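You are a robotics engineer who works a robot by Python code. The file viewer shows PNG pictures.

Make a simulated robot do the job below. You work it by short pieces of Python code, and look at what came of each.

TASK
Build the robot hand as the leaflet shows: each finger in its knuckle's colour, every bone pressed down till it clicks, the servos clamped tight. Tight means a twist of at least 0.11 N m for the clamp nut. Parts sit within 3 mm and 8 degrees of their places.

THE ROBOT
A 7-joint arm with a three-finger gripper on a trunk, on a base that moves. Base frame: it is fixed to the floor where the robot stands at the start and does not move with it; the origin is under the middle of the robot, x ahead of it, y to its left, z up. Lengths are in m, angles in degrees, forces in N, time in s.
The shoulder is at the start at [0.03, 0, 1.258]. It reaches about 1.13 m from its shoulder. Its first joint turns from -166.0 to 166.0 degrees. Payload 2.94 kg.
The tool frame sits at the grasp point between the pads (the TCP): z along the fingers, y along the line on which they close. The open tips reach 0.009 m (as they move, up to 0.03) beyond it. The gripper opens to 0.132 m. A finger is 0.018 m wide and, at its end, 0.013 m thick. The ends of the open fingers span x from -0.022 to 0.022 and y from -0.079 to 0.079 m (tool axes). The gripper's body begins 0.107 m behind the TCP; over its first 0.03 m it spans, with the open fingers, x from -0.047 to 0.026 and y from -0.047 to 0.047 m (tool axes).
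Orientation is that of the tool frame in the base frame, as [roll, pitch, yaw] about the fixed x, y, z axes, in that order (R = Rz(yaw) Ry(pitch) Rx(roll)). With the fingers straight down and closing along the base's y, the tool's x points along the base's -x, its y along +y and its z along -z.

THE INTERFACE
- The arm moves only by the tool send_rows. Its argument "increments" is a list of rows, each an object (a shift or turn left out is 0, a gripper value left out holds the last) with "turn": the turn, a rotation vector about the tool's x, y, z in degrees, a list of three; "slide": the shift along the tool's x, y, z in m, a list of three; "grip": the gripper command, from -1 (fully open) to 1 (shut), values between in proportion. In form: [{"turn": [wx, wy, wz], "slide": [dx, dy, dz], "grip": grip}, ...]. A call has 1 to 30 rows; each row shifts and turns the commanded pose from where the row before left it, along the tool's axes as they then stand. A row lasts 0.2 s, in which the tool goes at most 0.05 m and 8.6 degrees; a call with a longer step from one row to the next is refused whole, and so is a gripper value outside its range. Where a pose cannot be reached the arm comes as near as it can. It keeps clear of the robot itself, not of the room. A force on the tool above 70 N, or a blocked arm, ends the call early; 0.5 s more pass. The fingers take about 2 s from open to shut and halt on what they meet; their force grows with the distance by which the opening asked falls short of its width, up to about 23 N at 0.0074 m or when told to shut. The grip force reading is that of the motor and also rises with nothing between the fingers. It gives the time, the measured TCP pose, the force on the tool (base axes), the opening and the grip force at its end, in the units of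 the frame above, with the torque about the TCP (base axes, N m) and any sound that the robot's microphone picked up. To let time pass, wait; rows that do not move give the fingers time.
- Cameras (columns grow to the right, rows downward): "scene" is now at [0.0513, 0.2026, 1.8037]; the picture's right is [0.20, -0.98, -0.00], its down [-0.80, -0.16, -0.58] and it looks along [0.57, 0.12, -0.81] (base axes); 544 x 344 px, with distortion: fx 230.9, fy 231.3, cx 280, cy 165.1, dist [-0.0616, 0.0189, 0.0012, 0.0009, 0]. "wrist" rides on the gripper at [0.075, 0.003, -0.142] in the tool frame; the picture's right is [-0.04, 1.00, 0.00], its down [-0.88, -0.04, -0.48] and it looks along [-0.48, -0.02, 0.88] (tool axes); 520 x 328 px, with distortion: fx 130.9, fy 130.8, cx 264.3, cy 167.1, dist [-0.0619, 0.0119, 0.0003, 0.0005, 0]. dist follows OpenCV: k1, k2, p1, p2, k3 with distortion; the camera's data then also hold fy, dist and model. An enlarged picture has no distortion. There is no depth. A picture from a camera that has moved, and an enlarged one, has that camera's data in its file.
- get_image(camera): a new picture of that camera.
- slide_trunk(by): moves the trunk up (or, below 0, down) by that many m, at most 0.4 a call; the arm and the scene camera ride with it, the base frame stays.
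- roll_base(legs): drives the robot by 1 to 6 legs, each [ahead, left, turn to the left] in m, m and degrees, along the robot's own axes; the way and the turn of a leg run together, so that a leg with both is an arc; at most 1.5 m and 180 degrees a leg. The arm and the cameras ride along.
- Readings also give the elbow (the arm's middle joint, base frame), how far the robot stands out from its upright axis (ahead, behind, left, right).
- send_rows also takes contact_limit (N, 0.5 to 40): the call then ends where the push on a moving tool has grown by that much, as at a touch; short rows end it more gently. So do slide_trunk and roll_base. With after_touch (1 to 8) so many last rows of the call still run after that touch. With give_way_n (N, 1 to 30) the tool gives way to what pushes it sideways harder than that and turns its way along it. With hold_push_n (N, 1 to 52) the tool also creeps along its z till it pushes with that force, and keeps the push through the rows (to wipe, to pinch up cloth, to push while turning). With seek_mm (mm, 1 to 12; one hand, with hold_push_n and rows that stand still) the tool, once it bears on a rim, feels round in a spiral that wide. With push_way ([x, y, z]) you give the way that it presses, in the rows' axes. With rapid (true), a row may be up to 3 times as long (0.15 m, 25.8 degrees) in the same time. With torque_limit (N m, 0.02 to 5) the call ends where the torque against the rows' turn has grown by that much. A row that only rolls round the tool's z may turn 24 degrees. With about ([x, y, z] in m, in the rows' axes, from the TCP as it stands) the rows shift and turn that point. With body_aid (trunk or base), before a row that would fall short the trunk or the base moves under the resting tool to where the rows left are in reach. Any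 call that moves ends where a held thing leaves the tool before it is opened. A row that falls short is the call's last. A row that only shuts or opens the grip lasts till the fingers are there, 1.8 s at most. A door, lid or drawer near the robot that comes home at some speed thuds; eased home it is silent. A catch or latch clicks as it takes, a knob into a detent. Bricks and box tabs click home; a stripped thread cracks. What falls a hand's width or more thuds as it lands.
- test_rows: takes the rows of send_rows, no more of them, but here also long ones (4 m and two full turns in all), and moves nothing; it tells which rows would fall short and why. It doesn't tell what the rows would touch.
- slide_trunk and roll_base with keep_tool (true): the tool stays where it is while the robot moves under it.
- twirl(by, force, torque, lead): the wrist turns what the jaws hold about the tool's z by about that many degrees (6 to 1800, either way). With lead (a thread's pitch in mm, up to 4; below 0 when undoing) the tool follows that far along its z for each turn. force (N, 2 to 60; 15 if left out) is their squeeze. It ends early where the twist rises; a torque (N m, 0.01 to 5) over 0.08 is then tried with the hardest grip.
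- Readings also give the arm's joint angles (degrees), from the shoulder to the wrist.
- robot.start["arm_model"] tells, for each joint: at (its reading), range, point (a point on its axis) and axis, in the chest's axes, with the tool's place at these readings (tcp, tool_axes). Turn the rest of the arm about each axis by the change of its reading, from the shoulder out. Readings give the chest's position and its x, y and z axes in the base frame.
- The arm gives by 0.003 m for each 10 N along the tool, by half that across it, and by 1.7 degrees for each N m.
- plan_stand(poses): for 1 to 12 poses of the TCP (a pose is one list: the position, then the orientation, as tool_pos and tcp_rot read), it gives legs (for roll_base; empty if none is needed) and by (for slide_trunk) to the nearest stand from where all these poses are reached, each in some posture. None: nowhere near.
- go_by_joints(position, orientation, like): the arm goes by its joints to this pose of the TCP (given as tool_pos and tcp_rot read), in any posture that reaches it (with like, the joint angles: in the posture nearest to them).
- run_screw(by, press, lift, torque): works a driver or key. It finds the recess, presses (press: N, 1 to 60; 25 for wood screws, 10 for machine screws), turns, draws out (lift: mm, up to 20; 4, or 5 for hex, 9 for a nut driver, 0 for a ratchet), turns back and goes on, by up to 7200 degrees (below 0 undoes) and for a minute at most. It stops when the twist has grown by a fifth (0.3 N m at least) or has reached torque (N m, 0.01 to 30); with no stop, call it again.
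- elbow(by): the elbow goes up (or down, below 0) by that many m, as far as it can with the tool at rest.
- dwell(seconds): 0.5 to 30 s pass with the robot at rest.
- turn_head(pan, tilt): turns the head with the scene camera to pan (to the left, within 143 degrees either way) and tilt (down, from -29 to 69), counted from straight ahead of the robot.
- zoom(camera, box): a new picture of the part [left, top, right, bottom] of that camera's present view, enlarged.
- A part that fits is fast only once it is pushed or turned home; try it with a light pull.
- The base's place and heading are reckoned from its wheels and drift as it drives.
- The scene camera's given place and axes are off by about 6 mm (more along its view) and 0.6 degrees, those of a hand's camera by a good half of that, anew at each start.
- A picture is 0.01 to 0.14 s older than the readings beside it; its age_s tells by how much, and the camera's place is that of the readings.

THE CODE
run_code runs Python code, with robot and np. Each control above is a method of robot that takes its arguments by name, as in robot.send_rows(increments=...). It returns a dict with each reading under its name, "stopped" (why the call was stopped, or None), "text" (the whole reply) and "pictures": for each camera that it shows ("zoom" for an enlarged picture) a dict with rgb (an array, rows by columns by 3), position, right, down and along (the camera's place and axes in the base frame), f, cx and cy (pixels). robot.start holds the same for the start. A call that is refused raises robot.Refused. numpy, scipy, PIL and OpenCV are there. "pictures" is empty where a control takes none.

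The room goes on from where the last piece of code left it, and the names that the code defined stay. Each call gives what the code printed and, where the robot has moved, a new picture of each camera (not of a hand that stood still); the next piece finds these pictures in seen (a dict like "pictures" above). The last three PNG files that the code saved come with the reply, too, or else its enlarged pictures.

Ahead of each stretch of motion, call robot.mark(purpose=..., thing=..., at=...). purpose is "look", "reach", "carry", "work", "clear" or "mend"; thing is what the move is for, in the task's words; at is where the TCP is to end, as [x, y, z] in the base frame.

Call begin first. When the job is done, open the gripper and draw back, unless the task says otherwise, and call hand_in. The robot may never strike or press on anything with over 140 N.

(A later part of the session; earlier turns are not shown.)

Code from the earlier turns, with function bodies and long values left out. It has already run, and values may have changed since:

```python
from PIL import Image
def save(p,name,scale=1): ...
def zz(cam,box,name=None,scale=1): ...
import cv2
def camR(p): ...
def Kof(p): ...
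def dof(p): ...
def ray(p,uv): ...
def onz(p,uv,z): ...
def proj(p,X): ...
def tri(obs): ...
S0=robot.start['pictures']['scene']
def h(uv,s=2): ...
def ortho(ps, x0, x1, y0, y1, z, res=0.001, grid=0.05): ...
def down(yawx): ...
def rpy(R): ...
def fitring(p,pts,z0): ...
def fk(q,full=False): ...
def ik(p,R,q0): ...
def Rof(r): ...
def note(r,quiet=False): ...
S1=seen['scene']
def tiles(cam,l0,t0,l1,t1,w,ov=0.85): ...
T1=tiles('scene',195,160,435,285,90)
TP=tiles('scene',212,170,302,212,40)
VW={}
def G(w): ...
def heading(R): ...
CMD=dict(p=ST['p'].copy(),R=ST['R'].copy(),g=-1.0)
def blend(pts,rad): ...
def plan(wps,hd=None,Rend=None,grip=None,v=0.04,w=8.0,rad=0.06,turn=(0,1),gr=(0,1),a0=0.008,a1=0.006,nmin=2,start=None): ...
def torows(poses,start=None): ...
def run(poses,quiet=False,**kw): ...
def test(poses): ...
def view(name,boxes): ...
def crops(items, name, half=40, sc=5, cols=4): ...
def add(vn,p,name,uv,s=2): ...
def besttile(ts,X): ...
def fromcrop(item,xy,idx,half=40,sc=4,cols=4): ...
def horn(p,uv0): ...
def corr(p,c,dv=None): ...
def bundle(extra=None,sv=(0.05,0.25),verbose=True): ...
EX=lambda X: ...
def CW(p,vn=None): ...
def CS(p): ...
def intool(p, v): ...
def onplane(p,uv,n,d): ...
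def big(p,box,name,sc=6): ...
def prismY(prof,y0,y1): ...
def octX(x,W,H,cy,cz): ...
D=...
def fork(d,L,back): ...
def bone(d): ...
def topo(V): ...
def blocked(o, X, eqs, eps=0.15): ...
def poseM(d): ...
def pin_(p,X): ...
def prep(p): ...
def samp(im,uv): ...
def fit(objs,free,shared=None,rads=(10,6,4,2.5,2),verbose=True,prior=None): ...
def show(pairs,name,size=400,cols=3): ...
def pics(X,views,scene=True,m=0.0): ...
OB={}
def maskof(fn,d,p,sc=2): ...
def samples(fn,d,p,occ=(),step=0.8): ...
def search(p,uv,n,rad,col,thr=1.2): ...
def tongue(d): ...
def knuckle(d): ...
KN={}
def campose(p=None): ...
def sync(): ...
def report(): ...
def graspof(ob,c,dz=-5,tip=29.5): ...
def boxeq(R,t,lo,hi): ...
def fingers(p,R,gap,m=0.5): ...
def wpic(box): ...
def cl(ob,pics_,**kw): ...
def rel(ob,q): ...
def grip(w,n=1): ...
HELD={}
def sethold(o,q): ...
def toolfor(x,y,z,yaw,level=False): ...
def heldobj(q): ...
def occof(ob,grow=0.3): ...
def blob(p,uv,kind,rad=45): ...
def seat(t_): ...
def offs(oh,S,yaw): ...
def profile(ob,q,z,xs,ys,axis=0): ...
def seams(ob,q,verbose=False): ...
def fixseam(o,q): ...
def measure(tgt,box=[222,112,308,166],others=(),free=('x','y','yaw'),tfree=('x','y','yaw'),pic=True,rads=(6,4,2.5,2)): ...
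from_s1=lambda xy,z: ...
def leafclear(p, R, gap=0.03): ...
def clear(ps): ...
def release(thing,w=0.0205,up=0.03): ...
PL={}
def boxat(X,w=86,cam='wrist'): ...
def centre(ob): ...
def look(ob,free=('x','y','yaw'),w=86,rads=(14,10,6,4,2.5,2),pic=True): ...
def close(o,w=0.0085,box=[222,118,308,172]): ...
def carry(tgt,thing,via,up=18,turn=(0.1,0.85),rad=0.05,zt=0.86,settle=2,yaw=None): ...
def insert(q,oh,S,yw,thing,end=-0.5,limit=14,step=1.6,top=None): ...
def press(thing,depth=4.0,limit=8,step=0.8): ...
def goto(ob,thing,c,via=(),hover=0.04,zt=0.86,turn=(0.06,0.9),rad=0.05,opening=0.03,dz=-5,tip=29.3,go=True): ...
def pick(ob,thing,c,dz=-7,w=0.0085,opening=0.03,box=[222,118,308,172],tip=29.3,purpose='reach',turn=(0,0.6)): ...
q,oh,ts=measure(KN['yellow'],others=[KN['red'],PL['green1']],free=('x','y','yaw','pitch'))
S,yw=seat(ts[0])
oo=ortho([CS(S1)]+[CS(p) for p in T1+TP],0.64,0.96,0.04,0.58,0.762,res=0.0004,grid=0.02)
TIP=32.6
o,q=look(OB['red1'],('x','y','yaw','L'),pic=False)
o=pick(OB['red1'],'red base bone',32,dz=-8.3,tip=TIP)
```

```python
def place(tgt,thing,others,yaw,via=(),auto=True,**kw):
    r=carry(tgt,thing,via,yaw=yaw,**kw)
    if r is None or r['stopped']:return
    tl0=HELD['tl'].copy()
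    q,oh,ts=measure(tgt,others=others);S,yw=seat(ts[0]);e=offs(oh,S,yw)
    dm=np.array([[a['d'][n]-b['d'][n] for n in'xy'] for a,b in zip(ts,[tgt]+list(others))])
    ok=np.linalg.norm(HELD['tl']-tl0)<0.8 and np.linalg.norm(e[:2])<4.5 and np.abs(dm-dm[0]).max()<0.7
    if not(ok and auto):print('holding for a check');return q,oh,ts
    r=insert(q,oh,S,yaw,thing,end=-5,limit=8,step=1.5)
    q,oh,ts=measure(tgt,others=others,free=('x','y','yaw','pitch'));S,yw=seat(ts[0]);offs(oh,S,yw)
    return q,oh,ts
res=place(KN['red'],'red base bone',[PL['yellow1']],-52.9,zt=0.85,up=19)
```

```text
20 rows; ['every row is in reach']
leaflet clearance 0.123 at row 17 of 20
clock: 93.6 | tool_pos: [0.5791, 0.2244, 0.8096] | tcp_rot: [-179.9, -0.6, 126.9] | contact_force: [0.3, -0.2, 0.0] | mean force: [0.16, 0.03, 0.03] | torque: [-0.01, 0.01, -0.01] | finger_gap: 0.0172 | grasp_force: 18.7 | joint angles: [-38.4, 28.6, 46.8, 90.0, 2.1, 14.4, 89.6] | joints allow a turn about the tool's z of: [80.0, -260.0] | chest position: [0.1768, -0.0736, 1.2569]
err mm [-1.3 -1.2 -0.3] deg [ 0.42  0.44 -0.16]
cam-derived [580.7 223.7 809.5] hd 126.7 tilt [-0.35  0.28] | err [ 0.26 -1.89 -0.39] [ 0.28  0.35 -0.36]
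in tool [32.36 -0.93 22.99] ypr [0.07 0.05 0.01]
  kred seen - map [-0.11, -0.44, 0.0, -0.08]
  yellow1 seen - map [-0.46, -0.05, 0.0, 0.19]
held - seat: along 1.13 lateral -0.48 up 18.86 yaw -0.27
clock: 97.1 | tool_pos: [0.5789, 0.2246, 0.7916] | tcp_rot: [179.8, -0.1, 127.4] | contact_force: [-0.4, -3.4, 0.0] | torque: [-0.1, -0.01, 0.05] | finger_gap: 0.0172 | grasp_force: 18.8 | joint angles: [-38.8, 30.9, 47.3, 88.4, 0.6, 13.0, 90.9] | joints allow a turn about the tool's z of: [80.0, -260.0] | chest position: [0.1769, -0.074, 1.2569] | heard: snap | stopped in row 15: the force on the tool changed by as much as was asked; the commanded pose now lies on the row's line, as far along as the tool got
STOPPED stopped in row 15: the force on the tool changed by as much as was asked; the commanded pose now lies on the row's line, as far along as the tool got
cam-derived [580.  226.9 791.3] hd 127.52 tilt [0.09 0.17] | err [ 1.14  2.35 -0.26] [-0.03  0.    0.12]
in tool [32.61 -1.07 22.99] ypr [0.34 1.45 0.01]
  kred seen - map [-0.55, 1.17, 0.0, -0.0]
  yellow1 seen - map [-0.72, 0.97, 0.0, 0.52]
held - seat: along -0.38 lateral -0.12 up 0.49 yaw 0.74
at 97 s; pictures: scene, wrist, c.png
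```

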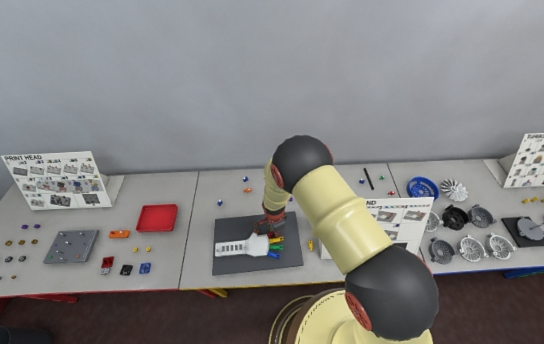

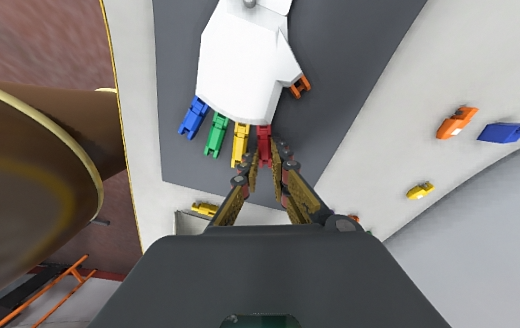

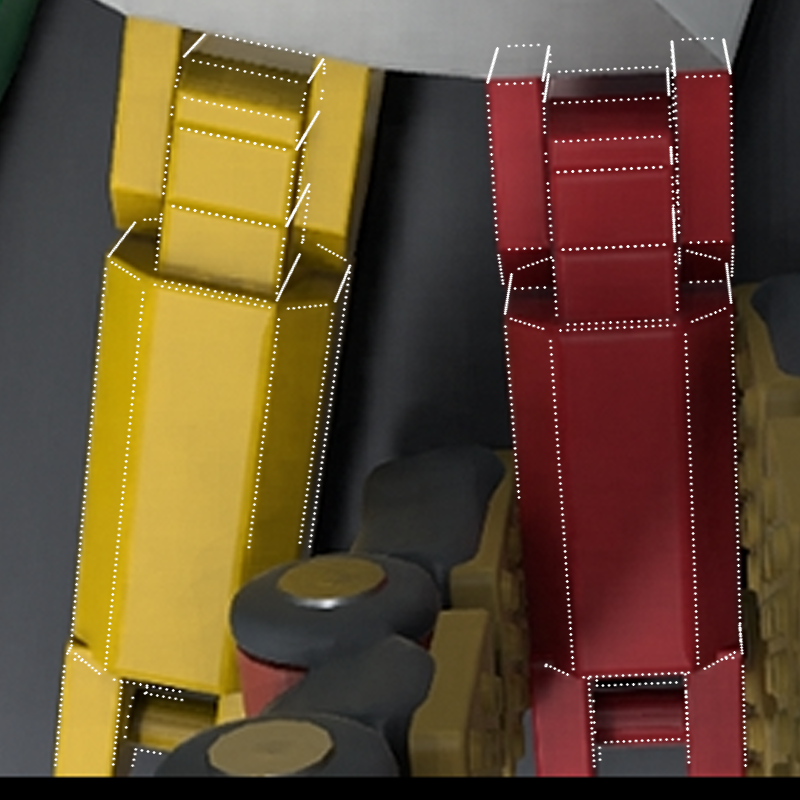

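```python
PL['red1']=cl(OB['red1'],[],x=KN['red']['d']['x'],y=KN['red']['d']['y'],z=767.9,yaw=-52.9)
r=release('red base bone',w=0.0205)
v=view('w9',[[170,85,276,152],[215,105,301,159]])
r=goto(OB['orange1'],'orange base bone',32,zt=0.85,dz=-7.8,tip=TIP)
o,q=look(OB['orange1'],('x','y','yaw','L'),pic=False);OB['orange1']=o
v=view('w10',[boxat((903,183,756)),boxat((802,86,756)),boxat((790,-10,756)),boxat((865,80,760)),boxat((858,325,756)),boxat((729,98,756)),boxat((765,187,756))])
o=pick(OB['orange1'],'orange base bone',32,dz=-7.8,tip=TIP)
```

```text
clock: 98.8 | tool_pos: [0.5785, 0.2257, 0.8218] | tcp_rot: [179.9, -0.1, 127.4] | contact_force: [0.3, -0.1, 0.1] | torque: [0.02, -0.03, 0.05] | finger_gap: 0.0203 | grasp_force: 0.0 | joint angles: [-38.8, 27.1, 46.4, 91.0, 0.5, 15.1, 90.9] | joints allow a turn about the tool's z of: [80.0, -260.0] | chest position: [0.1767, -0.0736, 1.2569]
err mm [-1.5 -1.2  0.5] deg [-0.03  0.08 -0.12]
cam in tool [ 0.0743  0.0031 -0.1406] [ 0.2054 -0.0509  0.062 ]
28 rows; ['every row is in reach']
leaflet clearance 0.067 at row 15 of 28
err mm [-0.1  1.6  0.9] deg [-0.14 -0.17  0.12]
cam-derived [819.9 193.8 821.9] hd 293.48 tilt [-0.04 -0.27] | err [ 0.27 -0.57  1.05] [-0.27  0.04  0.1 ]
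n 514 of 554 med 0.2 inl 0.95
orange1 {'x': 832.65, 'y': 163.71, 'z': 756, 'yaw': 113.58, 'L': 46.02}
cam in tool [ 0.0763  0.0027 -0.1414] [-0.078   0.0143  0.0748]
leaflet clearance 0.158 at row 1 of 7
err mm [0.5 0.6 0.8] deg [ 0.17 -0.14 -0.08]
n 524 of 562 med 0.18 inl 0.93
orange1 {'x': 833.29, 'y': 164.03, 'z': 756, 'yaw': 113.57, 'L': 46.02}
before closing [31.6  -0.33 24.81] force [-0.3, 1.0, -0.3]
clock: 107.5 | tool_pos: [0.8206, 0.194, 0.7815] | tcp_rot: [-179.9, 0.1, -66.5] | contact_force: [-0.7, -0.4, -0.2] | mean force: [-0.18, -0.06, -0.39] | torque: [-0.03, 0.0, -0.01] | finger_gap: 0.017 | grasp_force: 16.8 | joint angles: [-23.7, 52.4, 32.1, 61.7, 0.2, 33.3, -89.9] | joints allow a turn about the tool's z of: [260.0, -80.0] | chest position: [0.1796, -0.0741, 1.2574]
n 478 of 521 med 0.22 inl 0.95
orange1 {'x': 834.24, 'y': 163.91, 'z': 756, 'yaw': 113.41, 'L': 46.02}
in tool [32.05 -0.8  24.79] ypr [-0.02  0.04  0.1 ]
at 108 s; pictures: scene, wrist, c.png
```

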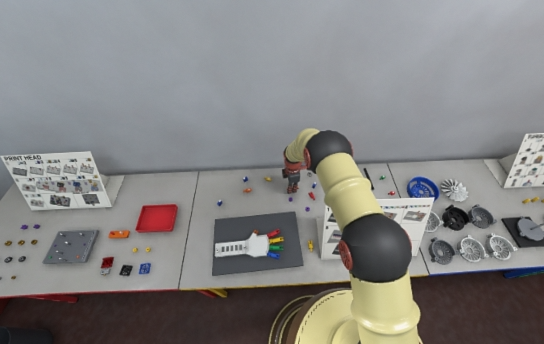

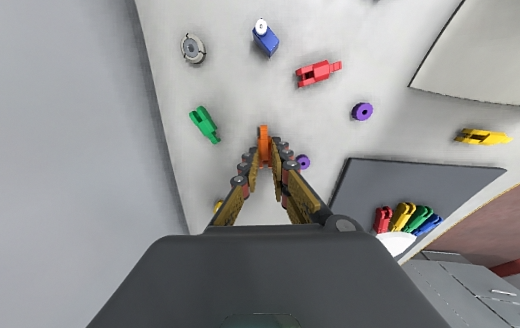

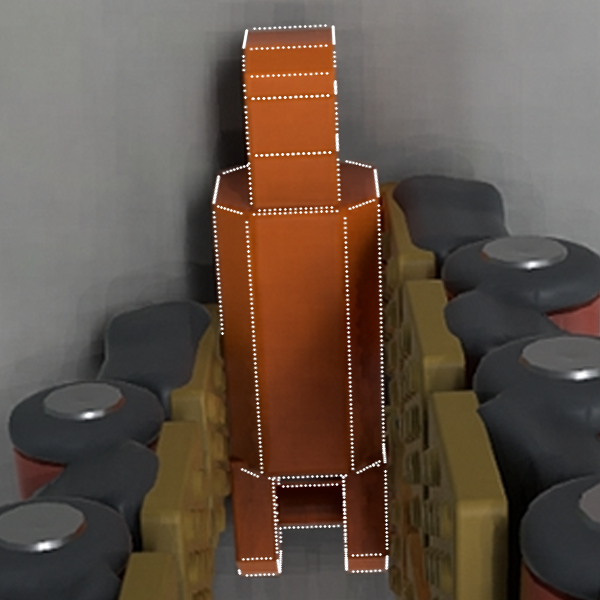

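```python
res=place(KN['orange'],'orange base bone',[],-14.8,zt=0.85,up=22)
```

```text
27 rows; ['every row is in reach']
leaflet clearance 0.100 at row 10 of 27
clock: 113.0 | tool_pos: [0.597, 0.3069, 0.8137] | tcp_rot: [179.7, 0.0, 165.6] | contact_force: [0.4, 0.7, -0.2] | mean force: [-0.04, 0.0, -0.32] | torque: [-0.02, 0.0, -0.02] | finger_gap: 0.017 | grasp_force: 17.2 | joint angles: [-44.2, 34.3, 41.9, 82.1, 0.5, 21.0, 58.1] | joints allow a turn about the tool's z of: [110.0, -230.0] | chest position: [0.1773, -0.0729, 1.2562]
err mm [-0.2  0.8 -1. ] deg [ 0.29 -0.08  0.38]
cam-derived [597.6 308.  813.6] hd 165.61 tilt [0.19 0.34] | err [ 0.34  1.88 -1.13] [ 0.34 -0.19  0.39]
in tool [32.04 -0.89 24.79] ypr [-0.03  0.04  0.1 ]
  korange seen - map [-1.07, 0.18, 0.0, -0.35]
held - seat: along 0.96 lateral 1.87 up 20.82 yaw 0.71
clock: 117.3 | tool_pos: [0.5964, 0.3054, 0.7925] | tcp_rot: [-179.9, 0.1, 165.0] | contact_force: [-0.3, 1.2, 0.0] | torque: [0.05, -0.02, -0.02] | finger_gap: 0.017 | grasp_force: 16.9 | joint angles: [-44.3, 36.8, 42.3, 80.6, -0.5, 20.0, 59.8] | joints allow a turn about the tool's z of: [110.0, -230.0] | chest position: [0.1773, -0.0726, 1.2561] | heard: snap | stopped in row 18: the force on the tool changed by as much as was asked; the commanded pose now lies on the row's line, as far along as the tool got
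STOPPED stopped in row 18: the force on the tool changed by as much as was asked; the commanded pose now lies on the row's line, as far along as the tool got
cam-derived [596.6 305.4 791.8] hd 164.96 tilt [ 0.12 -0.12] | err [ 0.17 -0.04 -0.65] [ 0.01 -0.05 -0.04]
in tool [32.03 -0.94 24.79] ypr [0.06 0.33 0.1 ]
  korange seen - map [-0.67, -0.64, 0.0, 0.04]
held - seat: along 0.09 lateral -0.13 up -0.92 yaw -0.24
at 117 s; pictures: scene, wrist, c.png
```

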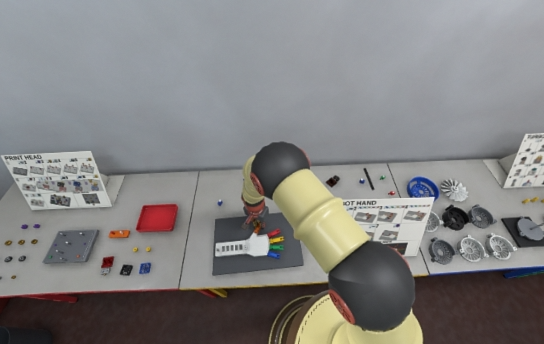

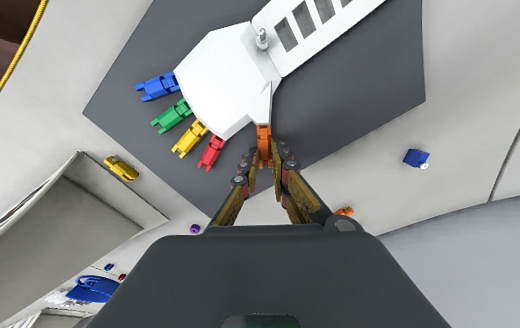

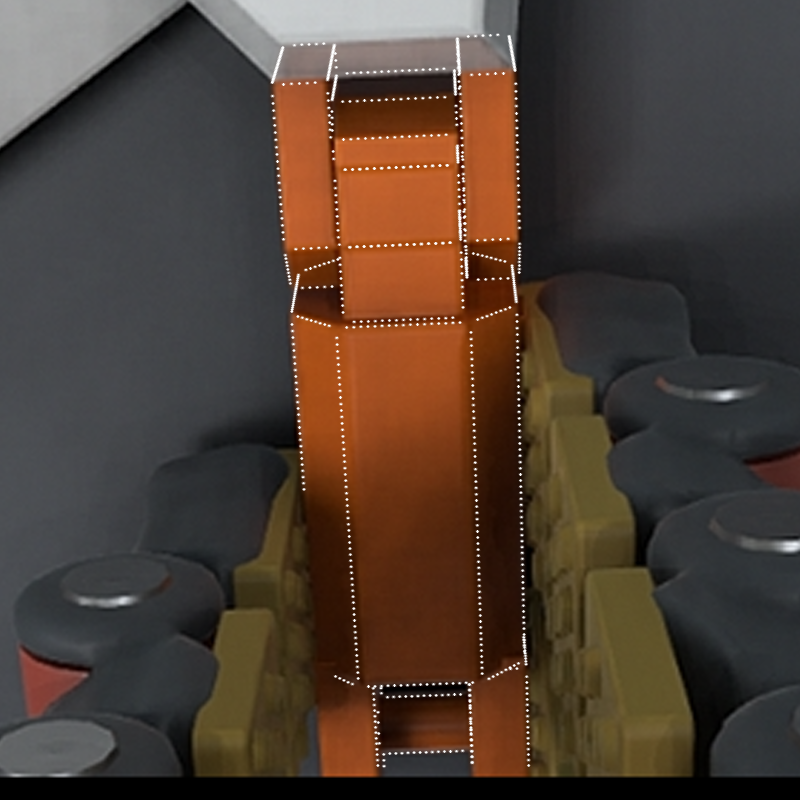

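```python
PL['orange1']=cl(OB['orange1'],[],x=KN['orange']['d']['x'],y=KN['orange']['d']['y'],z=767.9,yaw=-14.8)
r=release('orange base bone',w=0.024)
v=view('w11',[boxat((483,340,785)),boxat((470,395,775)),boxat((450,450,785)),boxat((510,205,768),100),boxat((572,232,768)),boxat((672,526,760)),boxat((555,60,756)),boxat((590,308,768))])
D2={**D,'Wt':7.2,'gap':6.2}
OB['blue2']=dict(name='blue2',fn=bone,col='blue',base=D2,d=dict(x=790,y=-25,z=756,yaw=90,L=27),pics=[])
OB['green2']=dict(name='green2',fn=bone,col='green',base=D2,d=dict(x=888,y=196,z=756,yaw=-40,L=31),pics=[])
OB['red2']=dict(name='red2',fn=bone,col='red',base=D2,d=dict(x=787,y=73,z=756,yaw=38,L=30),pics=[])
OB['yellow2']=dict(name='yellow2',fn=bone,col='yellow',base=D2,d=dict(x=535,y=58,z=756,yaw=14,L=33),pics=[])
mids=[OB[n+'2'] for n in('blue','green','red','yellow')]
OB['blue2']['pics']=pics(centre(OB['blue2']),['w2','w6'],scene=False)
OB['green2']['pics']=pics(centre(OB['green2']),['w7','w10'])
OB['red2']['pics']=pics(centre(OB['red2']),['w2','w10'])
OB['yellow2']['pics']=pics(centre(OB['yellow2']),['w2','w11'])
show([(ob,p) for ob in mids for p in ob['pics']],'c0.png',size=300,cols=6)
fit(mids,['x','y','yaw','L'],rads=(25,18,14,10,6,4,2.5,2))
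show([(ob,p) for ob in mids for p in ob['pics']],'c.png',size=300,cols=6)
save(v['t'][1],'z1.png',2)
```

```text
clock: 119.3 | tool_pos: [0.5971, 0.3049, 0.8229] | tcp_rot: [-179.8, 0.1, 165.0] | contact_force: [0.2, -1.4, -0.5] | torque: [-0.01, 0.02, 0.05] | finger_gap: 0.0236 | grasp_force: 0.1 | joint angles: [-44.3, 33.3, 41.8, 82.8, -0.4, 21.9, 59.7] | joints allow a turn about the tool's z of: [110.0, -230.0] | chest position: [0.1771, -0.073, 1.2562]
err mm [ 0.5 -0.5  1.1] deg [-0.1   0.07  0.04]
cam in tool [ 0.0745  0.0016 -0.1418] [ 0.0623 -0.0472  0.1236]
n 4327 of 6012 med 0.47 inl 0.81
blue2 {'x': 786.04, 'y': -24.12, 'z': 756, 'yaw': 91.94, 'L': 28.33}
green2 {'x': 891.34, 'y': 195.39, 'z': 756, 'yaw': -42.1, 'L': 33.06}
red2 {'x': 788.92, 'y': 72.99, 'z': 756, 'yaw': 38.06, 'L': 32.39}
yellow2 {'x': 535.29, 'y': 58.31, 'z': 756, 'yaw': 13.61, 'L': 34.62}
at 119 s; pictures: scene, wrist, c0.png, c.png, z1.png
```

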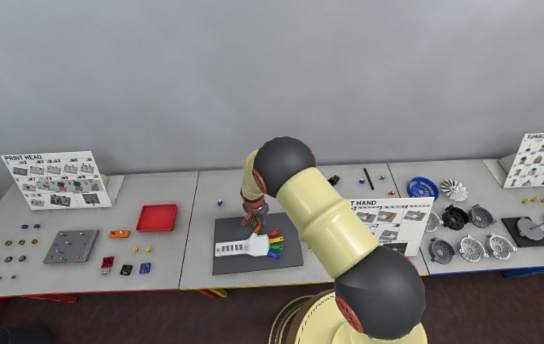

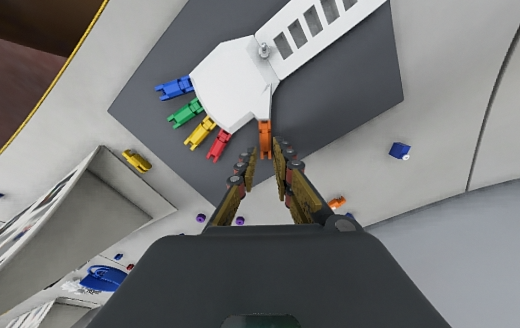

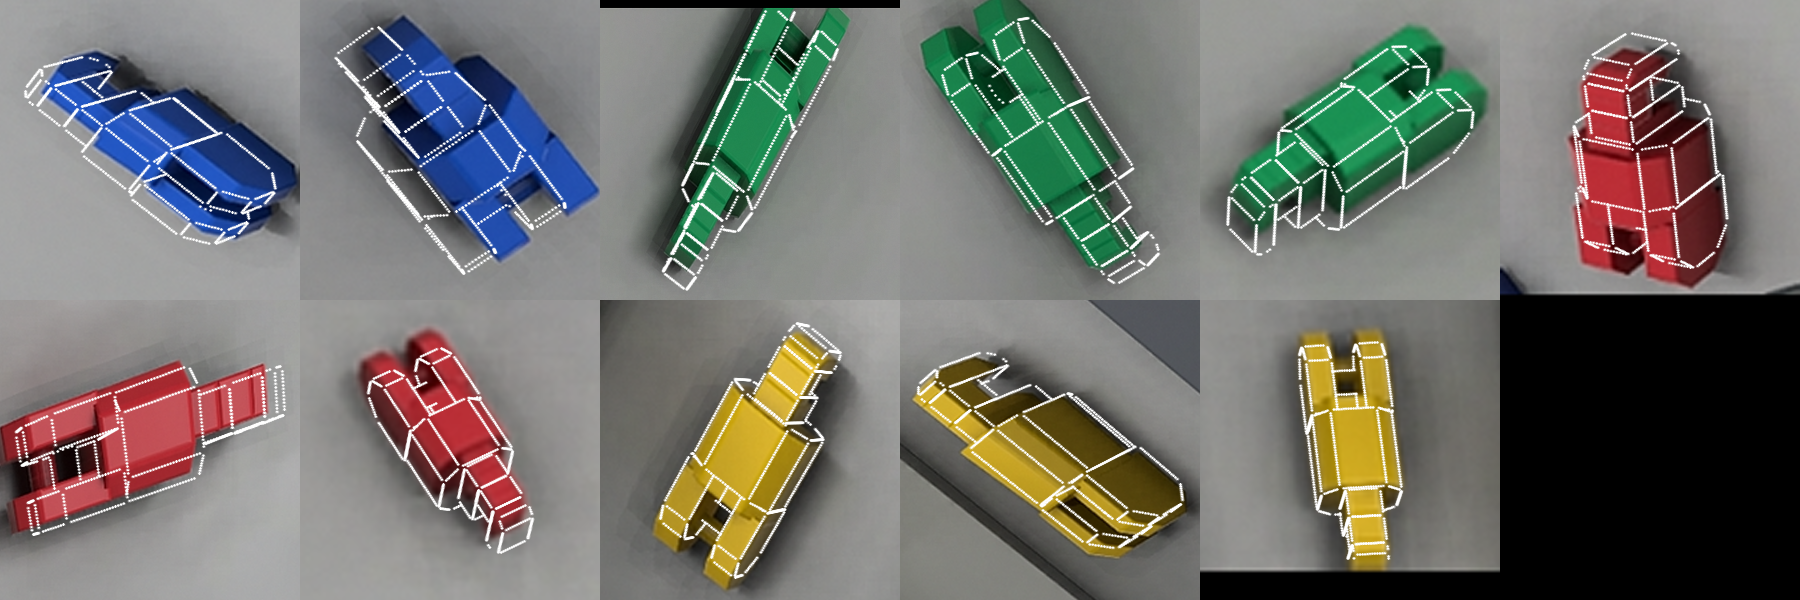

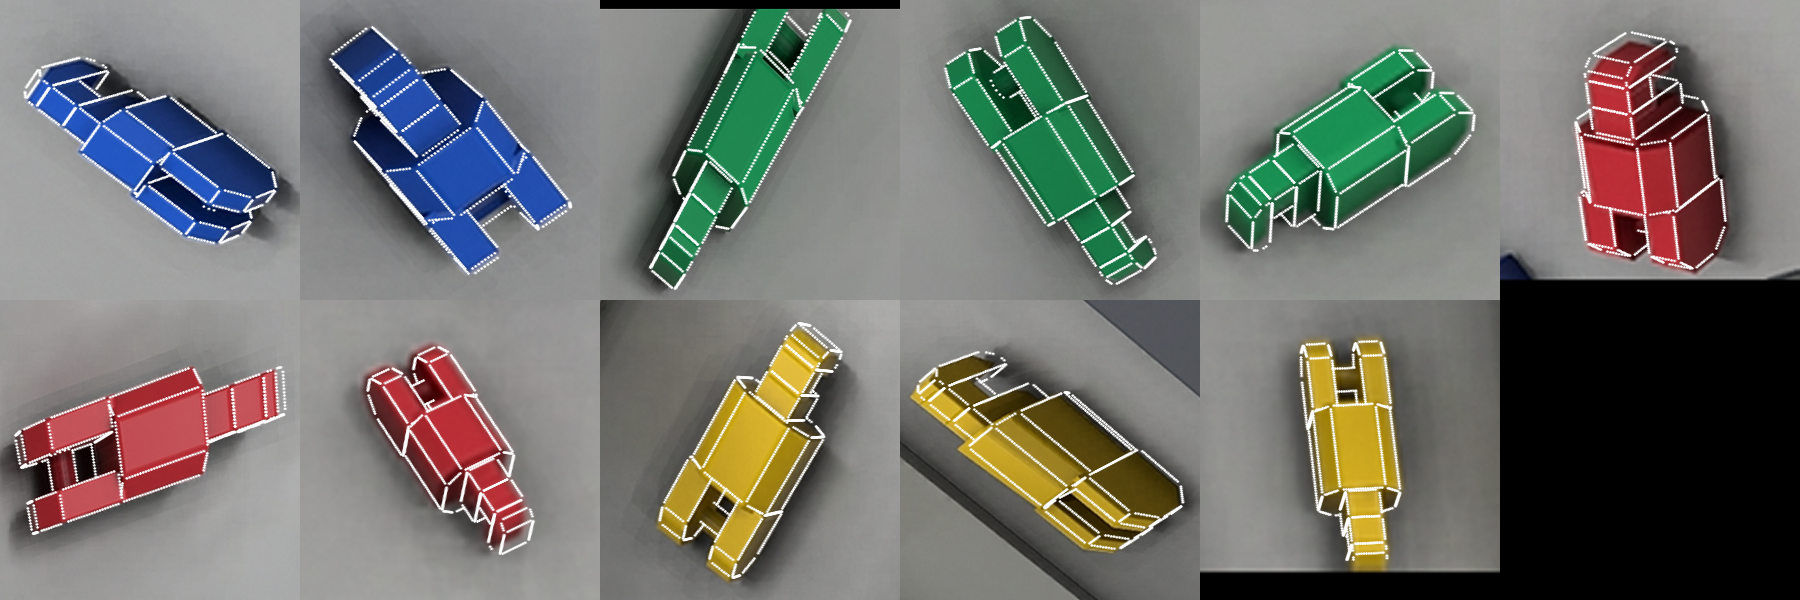

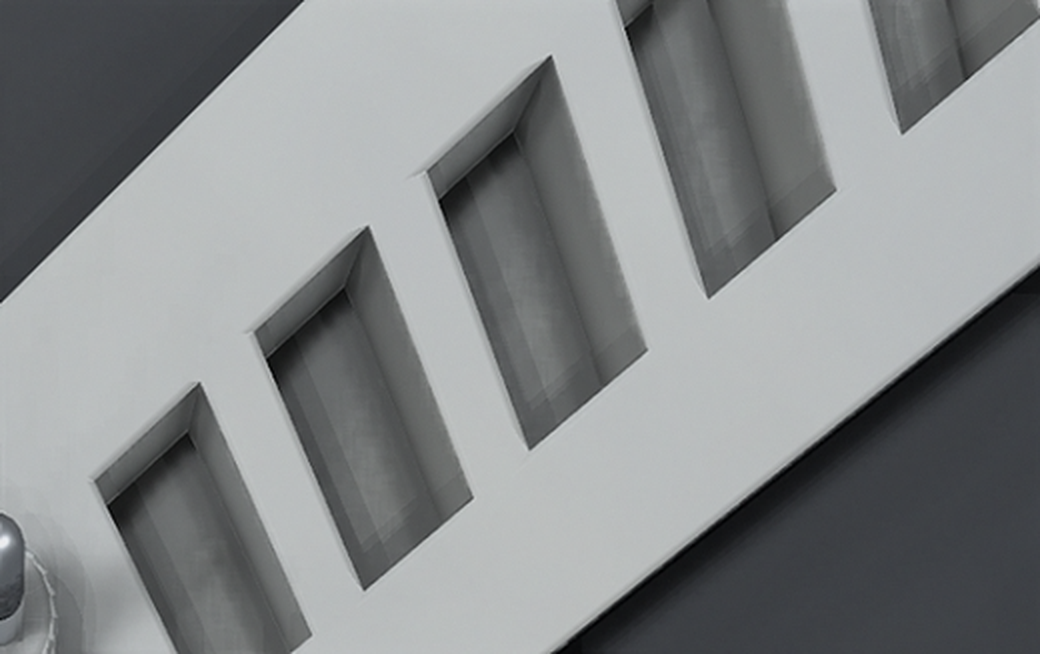

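```python
r=goto(OB['blue2'],'blue middle bone',27,via=[[0.80,0.22,0.85]],zt=0.85,dz=-7.8,tip=TIP,rad=[0.04,0.12,0.04],turn=(0.05,0.6))
if r and not r['stopped']:
    o,q=look(OB['blue2'],('x','y','yaw','L'),pic=False)
    fit([o],['x','y','yaw','L'],shared=(D2,['Wt','gap']),rads=(3,2.5,2));OB['blue2']=o
    v=view('w12',[boxat((802,86,756)),boxat((865,80,760)),boxat((930,-160,760)),boxat((815,-280,756)),boxat((890,-310,756)),boxat((975,-270,756))])
    o=pick(OB['blue2'],'blue middle bone',27,dz=-7.8,tip=TIP)
```

```text
26 rows; ['every row is in reach']
leaflet clearance 0.056 at row 24 of 26
err mm [-0.5  0.6 -1. ] deg [-0.1   0.1  -0.04]
cam-derived [784.    2.5 820.1] hd 271.86 tilt [-0.2  -0.16] | err [-1.15 -0.36 -0.65] [-0.16  0.2  -0.08]
n 413 of 475 med 0.19 inl 0.96
blue2 {'x': 786.0, 'y': -25.36, 'z': 756, 'yaw': 91.64, 'L': 28.07}
n 401 of 467 med 0.19 inl 0.96
{'Wt': 7.19, 'gap': 6.24}
blue2 {'x': 785.99, 'y': -25.36, 'z': 756, 'yaw': 91.63, 'L': 28.07}
cam in tool [ 0.0751  0.0032 -0.1417] [0.0539 0.0378 0.09  ]
leaflet clearance 0.056 at row 0 of 6
err mm [-0.4 -0.3  0.7] deg [-0.1   0.1   0.27]
n 385 of 439 med 0.21 inl 0.97
blue2 {'x': 786.88, 'y': -26.88, 'z': 756, 'yaw': 91.71, 'L': 28.07}
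before closing [26.12  0.47 25.62] force [-0.1, -0.5, -0.1]
clock: 127.3 | tool_pos: [0.7845, 0.0032, 0.7813] | tcp_rot: [-179.7, -0.1, -88.1] | contact_force: [-0.8, 0.8, -1.0] | mean force: [0.07, 0.08, -0.14] | torque: [-0.05, -0.02, -0.05] | finger_gap: 0.0172 | grasp_force: 18.9 | joint angles: [-7.9, 42.1, 39.7, 74.5, -0.2, 23.1, -83.8] | joints allow a turn about the tool's z of: [250.0, -80.0] | chest position: [0.1796, -0.076, 1.2571]
n 398 of 472 med 0.22 inl 0.93
blue2 {'x': 787.7, 'y': -26.02, 'z': 756, 'yaw': 91.95, 'L': 28.07}
in tool [26.36 -0.89 25.41] ypr [ 0.05 -0.07  0.21]
at 127 s; pictures: scene, wrist, c.png
```

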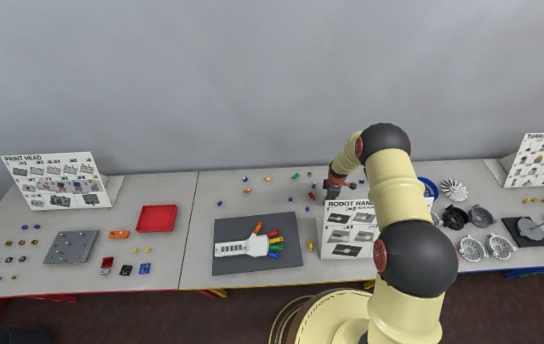

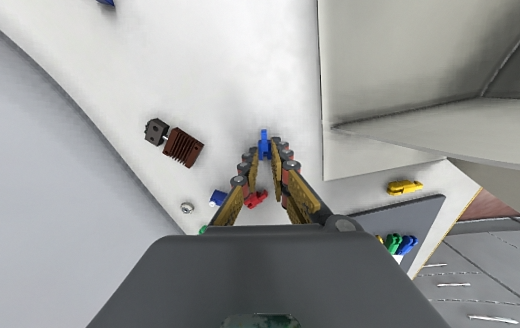

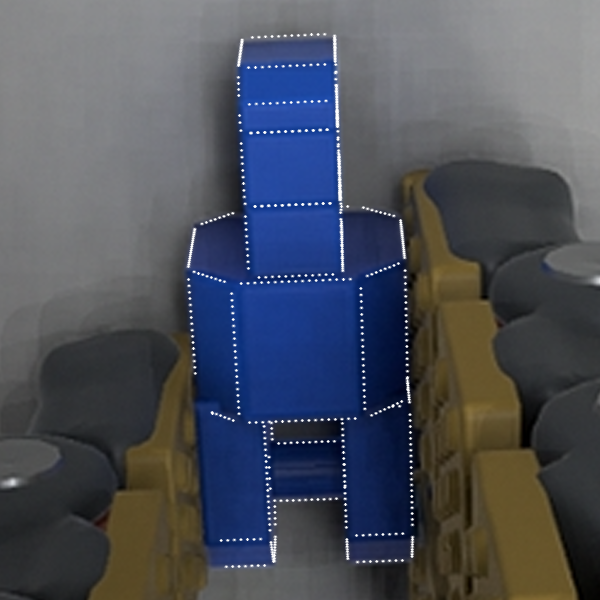

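```python
for n in('blue','green','yellow','red','orange'):
    PL[n+'1']['occ']=occof(KN[n]);PL[n+'1'].pop('full',None)
res=place(PL['blue1'],'blue middle bone',[PL['green1']],-94.3,via=[[0.79,0.21,0.855]],zt=0.855,up=21,rad=[0.04,0.12,0.05],turn=(0.22,0.9),auto=False)
```

```text
37 rows; ['every row is in reach']
leaflet clearance 0.056 at row 0 of 37
clock: 135.4 | tool_pos: [0.4768, 0.1719, 0.8146] | tcp_rot: [-179.8, -0.1, 85.5] | contact_force: [0.2, -0.7, 0.0] | mean force: [-0.49, -0.17, -0.09] | torque: [0.04, -0.02, 0.0] | finger_gap: 0.0172 | grasp_force: 18.6 | joint angles: [-42.1, 19.6, 53.1, 103.9, 4.1, 3.2, 132.5] | joints allow a turn about the tool's z of: [200.0, -300.0] | chest position: [0.1752, -0.0739, 1.2563]
err mm [-1.3  4.3  0.3] deg [ 0.12  0.19 -0.15]
cam-derived [479.3 171.1 815.1] hd 85.41 tilt [-0.16  0.07] | err [1.19 3.44 0.78] [ 0.07  0.16 -0.24]
in tool [26.11 -0.83 25.41] ypr [ 0.   -0.07  0.21]
  blue1 seen - map [0.42, 0.52, 0.0, 0.14]
  green1 seen - map [0.77, 0.02, 0.0, -0.21]
held - seat: along -2.75 lateral 0.56 up 21.81 yaw -0.42
holding for a check
at 135 s; pictures: scene, wrist, c.png
```

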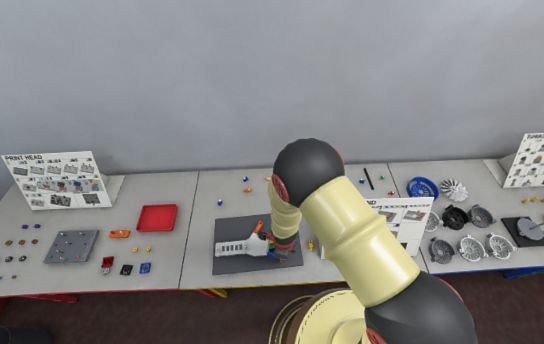

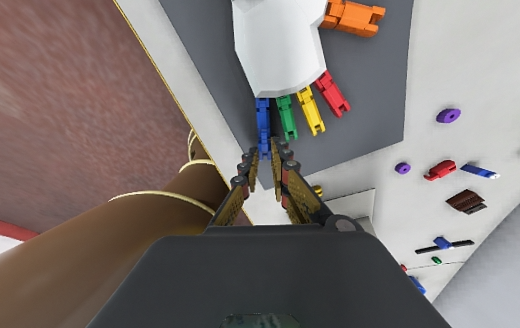

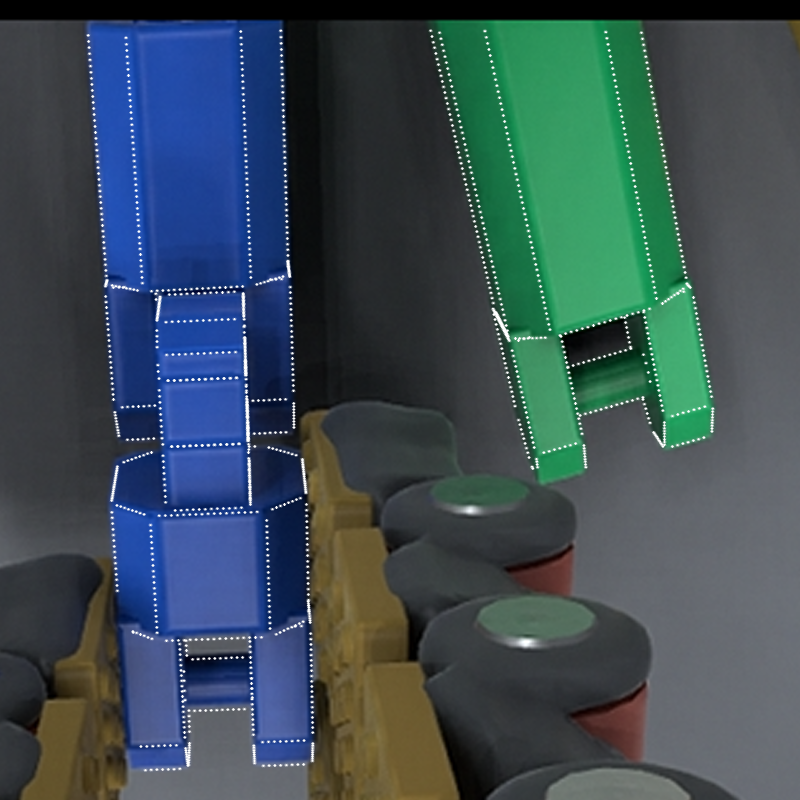

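```python
def approach(res,tgt,thing,others,yaw,up=16.5):
    q,oh,ts=res;S,_=seat(ts[0]);pt,Rt=toolfor(S[0],S[1],S[2]+up,yaw);CMD.update(p=q['tp'].copy(),R=q['tR'].copy())
    ps=plan([pt],Rend=Rt,a0=0.002,a1=0.001);ps+=[ps[-1]]
    robot.mark(purpose='carry',thing=thing,at=[float(x) for x in pt])
    r=run(ps,quiet=True)
    q,oh,ts=measure(tgt,others=others);S,yw=seat(ts[0]);e=offs(oh,S,yw);return (q,oh,ts),e
def finish(res,tgt,thing,others,yaw,limit=8,end=-5):
    q,oh,ts=res;S,_=seat(ts[0])
    r=insert(q,oh,S,yaw,thing,end=end,limit=limit,step=1.5)
    q,oh,ts=measure(tgt,others=others,free=('x','y','yaw','pitch'));S,yw=seat(ts[0]);offs(oh,S,yw)
    return q,oh,ts
res,e=approach(res,PL['blue1'],'blue middle bone',[PL['green1']],-94.3)
if np.linalg.norm(e[:2])<2:res=finish(res,PL['blue1'],'blue middle bone',[PL['green1']],-94.3)
```

```text
err mm [-1.8  1.1  0.5] deg [ 0.12  0.19 -0.2 ]
in tool [26.1  -0.82 25.41] ypr [-0.01 -0.07  0.21]
  blue1 seen - map [-0.39, 1.15, 0.0, 0.13]
  green1 seen - map [0.0, 0.78, 0.0, -0.08]
held - seat: along -0.43 lateral 0.82 up 17.27 yaw -0.42
clock: 140.4 | tool_pos: [0.4757, 0.1682, 0.7924] | tcp_rot: [179.8, 0.0, 85.9] | contact_force: [1.3, -0.9, -0.9] | torque: [-0.1, -0.05, -0.07] | finger_gap: 0.0172 | grasp_force: 18.7 | joint angles: [-42.0, 22.5, 54.1, 102.2, -2.2, 0.8, 138.4] | joints allow a turn about the tool's z of: [200.0, -360.0] | chest position: [0.1756, -0.0742, 1.2562] | heard: snap | stopped in row 15: the force on the tool changed by as much as was asked; the commanded pose now lies on the row's line, as far along as the tool got
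STOPPED stopped in row 15: the force on the tool changed by as much as was asked; the commanded pose now lies on the row's line, as far along as the tool got
cam-derived [477.6 167.9 792.9] hd 85.79 tilt [0.18 0.07] | err [ 1.91 -0.27  0.54] [ 0.08  0.02 -0.11]
in tool [26.37 -0.96 25.41] ypr [0.34 1.68 0.21]
  blue1 seen - map [-0.52, 0.5, 0.0, 0.02]
  green1 seen - map [-0.29, 0.12, 0.0, -0.16]
held - seat: along 0.17 lateral -0.03 up -0.33 yaw 0.42
at 140 s; pictures: scene, wrist, c.png
```

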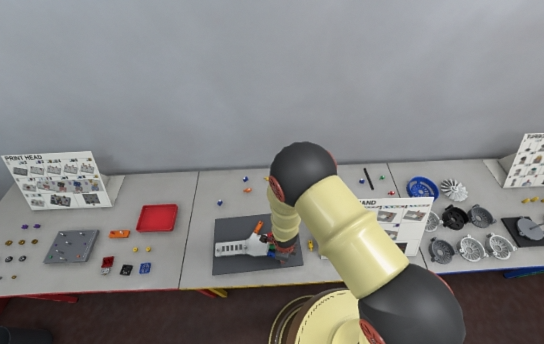

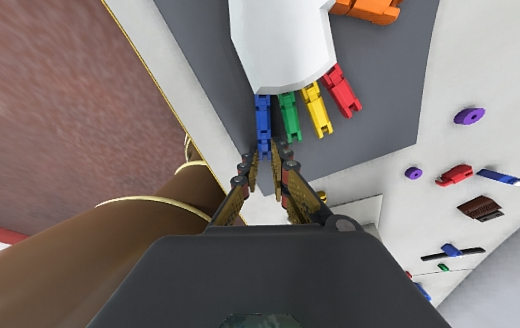

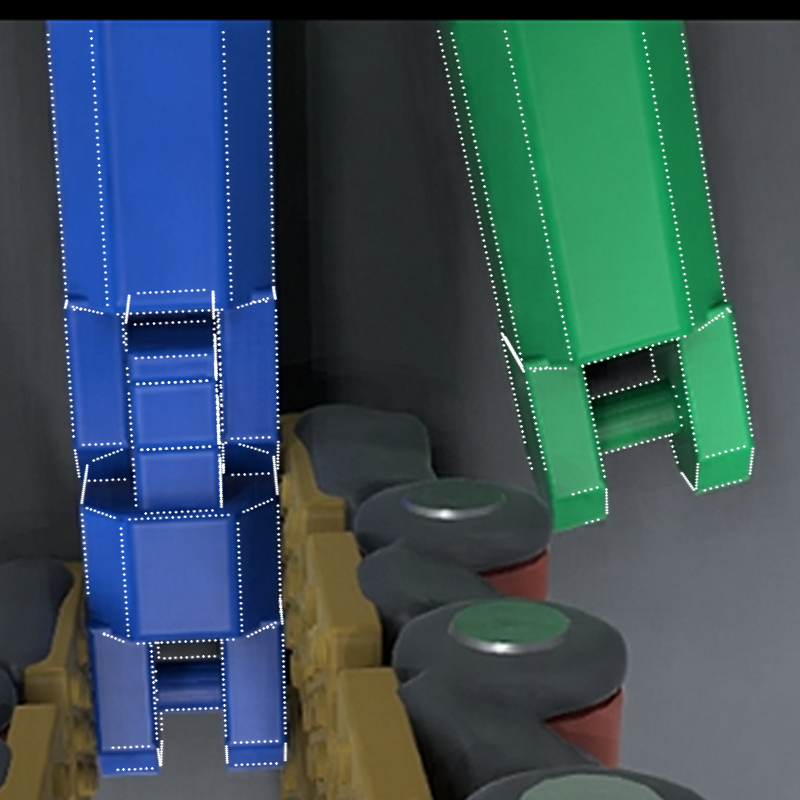

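```python
def placed(name,prev,yaw):
    S,_=seat(prev);o=cl(OB[name],[],x=S[0],y=S[1],z=767.9,yaw=yaw);o['occ']=occof(prev);PL[name]=o
placed('blue2',PL['blue1'],-94.3)
r=release('blue middle bone',w=0.0215)
# table back edge from the scene map
A_=np.array([0.884,0.49]);B_=np.array([1.052,-0.185])
Sc=CS(S1)
oo=ortho([Sc]+[CS(p) for p in T1],0.80,1.15,-0.3,0.6,0.7466,res=0.0007,grid=0.05);Image.fromarray(oo).save('o.png')
def wallview(p,n,nv,tv,ts_,zs):
    T_,Z=np.meshgrid(ts_,zs);P=np.stack([n*nv[0]+T_*tv[0],n*nv[1]+T_*tv[1],Z],-1).reshape(-1,3)
    Xc=(P-p['position'])@camR(p);ok=(Xc[:,2]>0.02)&(np.hypot(Xc[:,0],Xc[:,1])<2.4*Xc[:,2]);P[~ok]=p['position']+camR(p)[:,2]
    uv=proj(p,P);H,W=p['rgb'].shape[:2];ok&=(uv[:,0]>1)&(uv[:,1]>1)&(uv[:,0]<W-2)&(uv[:,1]<H-2)
    g=samp(cv2.GaussianBlur(p['rgb'].astype(np.float32),(0,0),0.8),uv).mean(1).reshape(Z.shape);return g,ok.reshape(Z.shape)
nv=np.array([0.9703,0.2419]);tv=np.array([0.2419,-0.9703])
ts_=np.arange(-0.6,0.8,0.004);zs=np.arange(1.3,0.78,-0.004)
ims=[]
for p in (CS(S0),Sc,CW(VW['w3']['full']),CW(VW['w7']['full']),CW(VW['w10']['full']),CW(VW['w12']['full'])):
    g,ok=wallview(p,1.02,nv,tv,ts_,zs);hp=g-cv2.GaussianBlur(g,(0,0),10);ims.append(np.clip(128+hp*25,0,255)*ok)
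Image.fromarray(np.vstack([np.hstack(ims[i:i+2]) for i in(0,2,4)]).astype(np.uint8)).resize((1400,780)).save('c.png')
zz('scene',[0,60,200,190],'z1.png',2)
```

```text
clock: 142.6 | tool_pos: [0.4758, 0.1693, 0.8213] | tcp_rot: [179.9, 0.0, 85.9] | contact_force: [-0.1, -0.3, -0.8] | torque: [0.03, -0.03, -0.03] | finger_gap: 0.0218 | grasp_force: 0.2 | joint angles: [-42.1, 18.8, 52.3, 105.5, -0.6, 3.0, 136.8] | joints allow a turn about the tool's z of: [200.0, -360.0] | chest position: [0.1753, -0.0738, 1.2563]
err mm [-1.8  1.4 -1.6] deg [-0.07  0.08  0.11]
at 143 s; pictures: scene, wrist, o.png, c.png, z1.png
```

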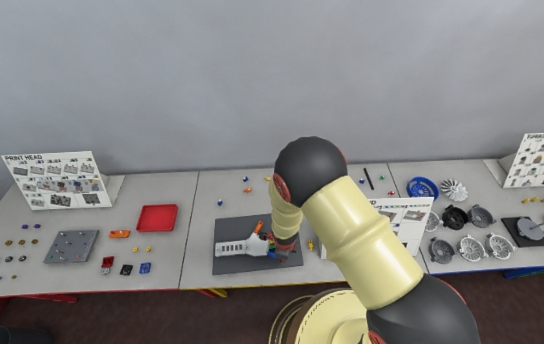

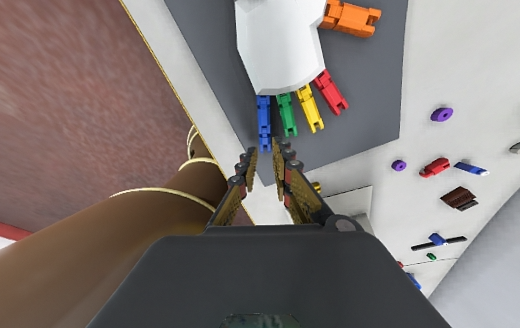

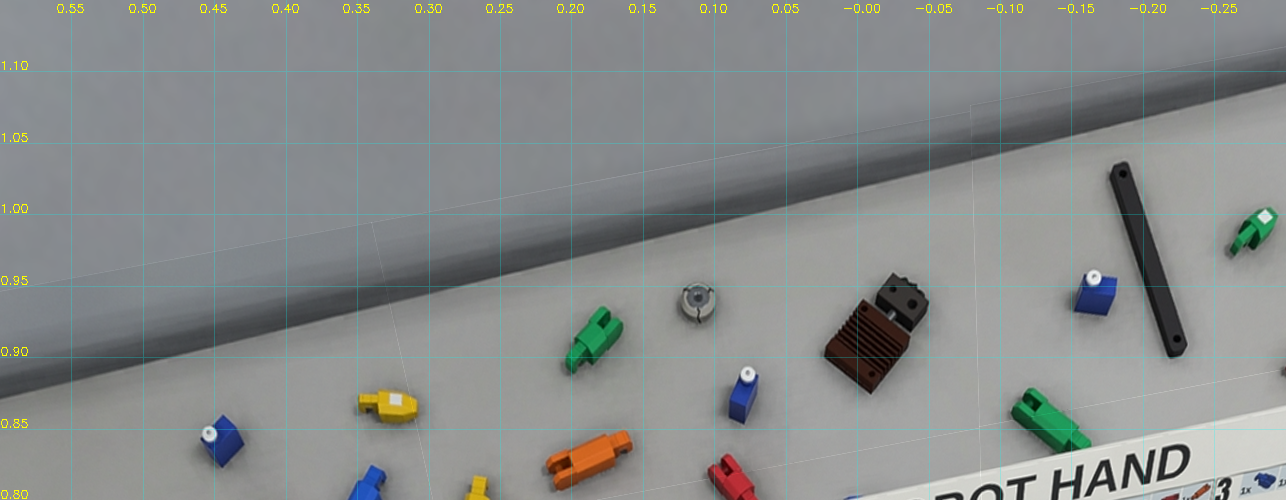

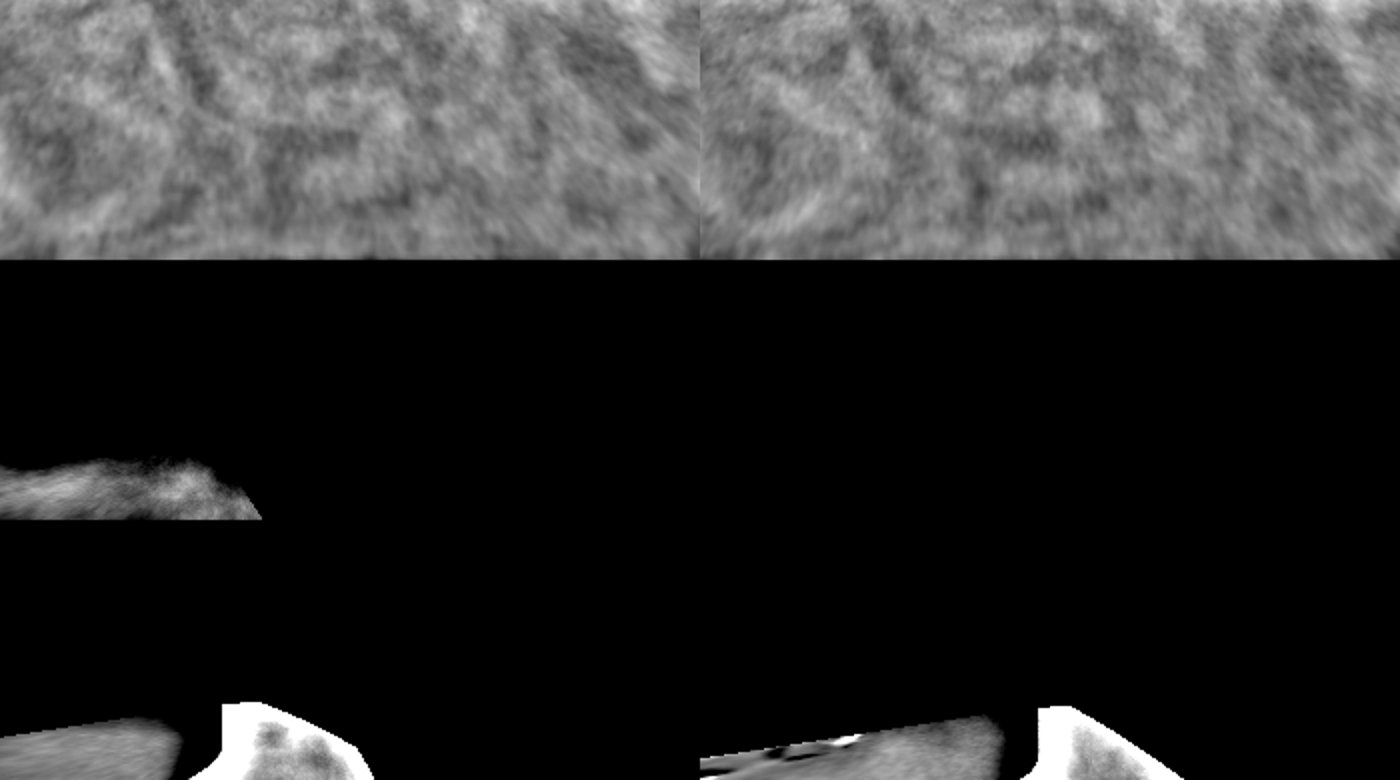

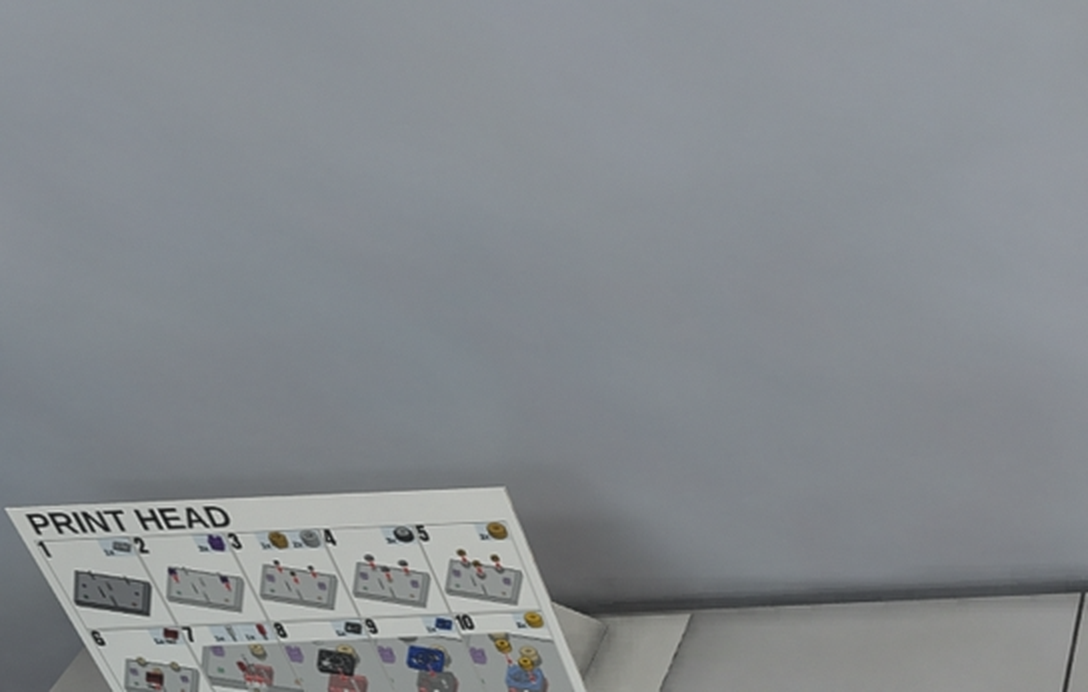

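```python
nv=np.array([0.9714,0.2374]);tv=np.array([0.2374,-0.9714])
ts_=np.arange(-1.0,0.7,0.005);zs=np.arange(1.5,0.95,-0.005)
for n in np.arange(0.94,1.14,0.015):
    a_,oa=wallview(CS(S0),n,nv,tv,ts_,zs);b_,ob_=wallview(Sc,n,nv,tv,ts_,zs)
    hp=lambda g:cv2.GaussianBlur(g,(0,0),1.2)-cv2.GaussianBlur(g,(0,0),7)
    m=cv2.erode((oa&ob_).astype(np.uint8),np.ones((21,21)))>0;a_,b_=hp(a_),hp(b_);m&=(np.abs(a_)<4)&(np.abs(b_)<4)
    print(round(n,3),m.sum(),np.corrcoef(a_[m],b_[m])[0,1].round(3))
```

```text
0.94 35434 0.788
0.955 35676 0.825
0.97 35724 0.851
0.985 34904 0.853
1.0 34341 0.839
1.015 34041 0.853
1.03 33670 0.826
1.045 33312 0.785
1.06 32941 0.744
1.075 32560 0.703
1.09 32132 0.654
1.105 31749 0.591
1.12 31477 0.525
1.135 31196 0.462
at 143 s; pictures: none, as the robot has not moved
```

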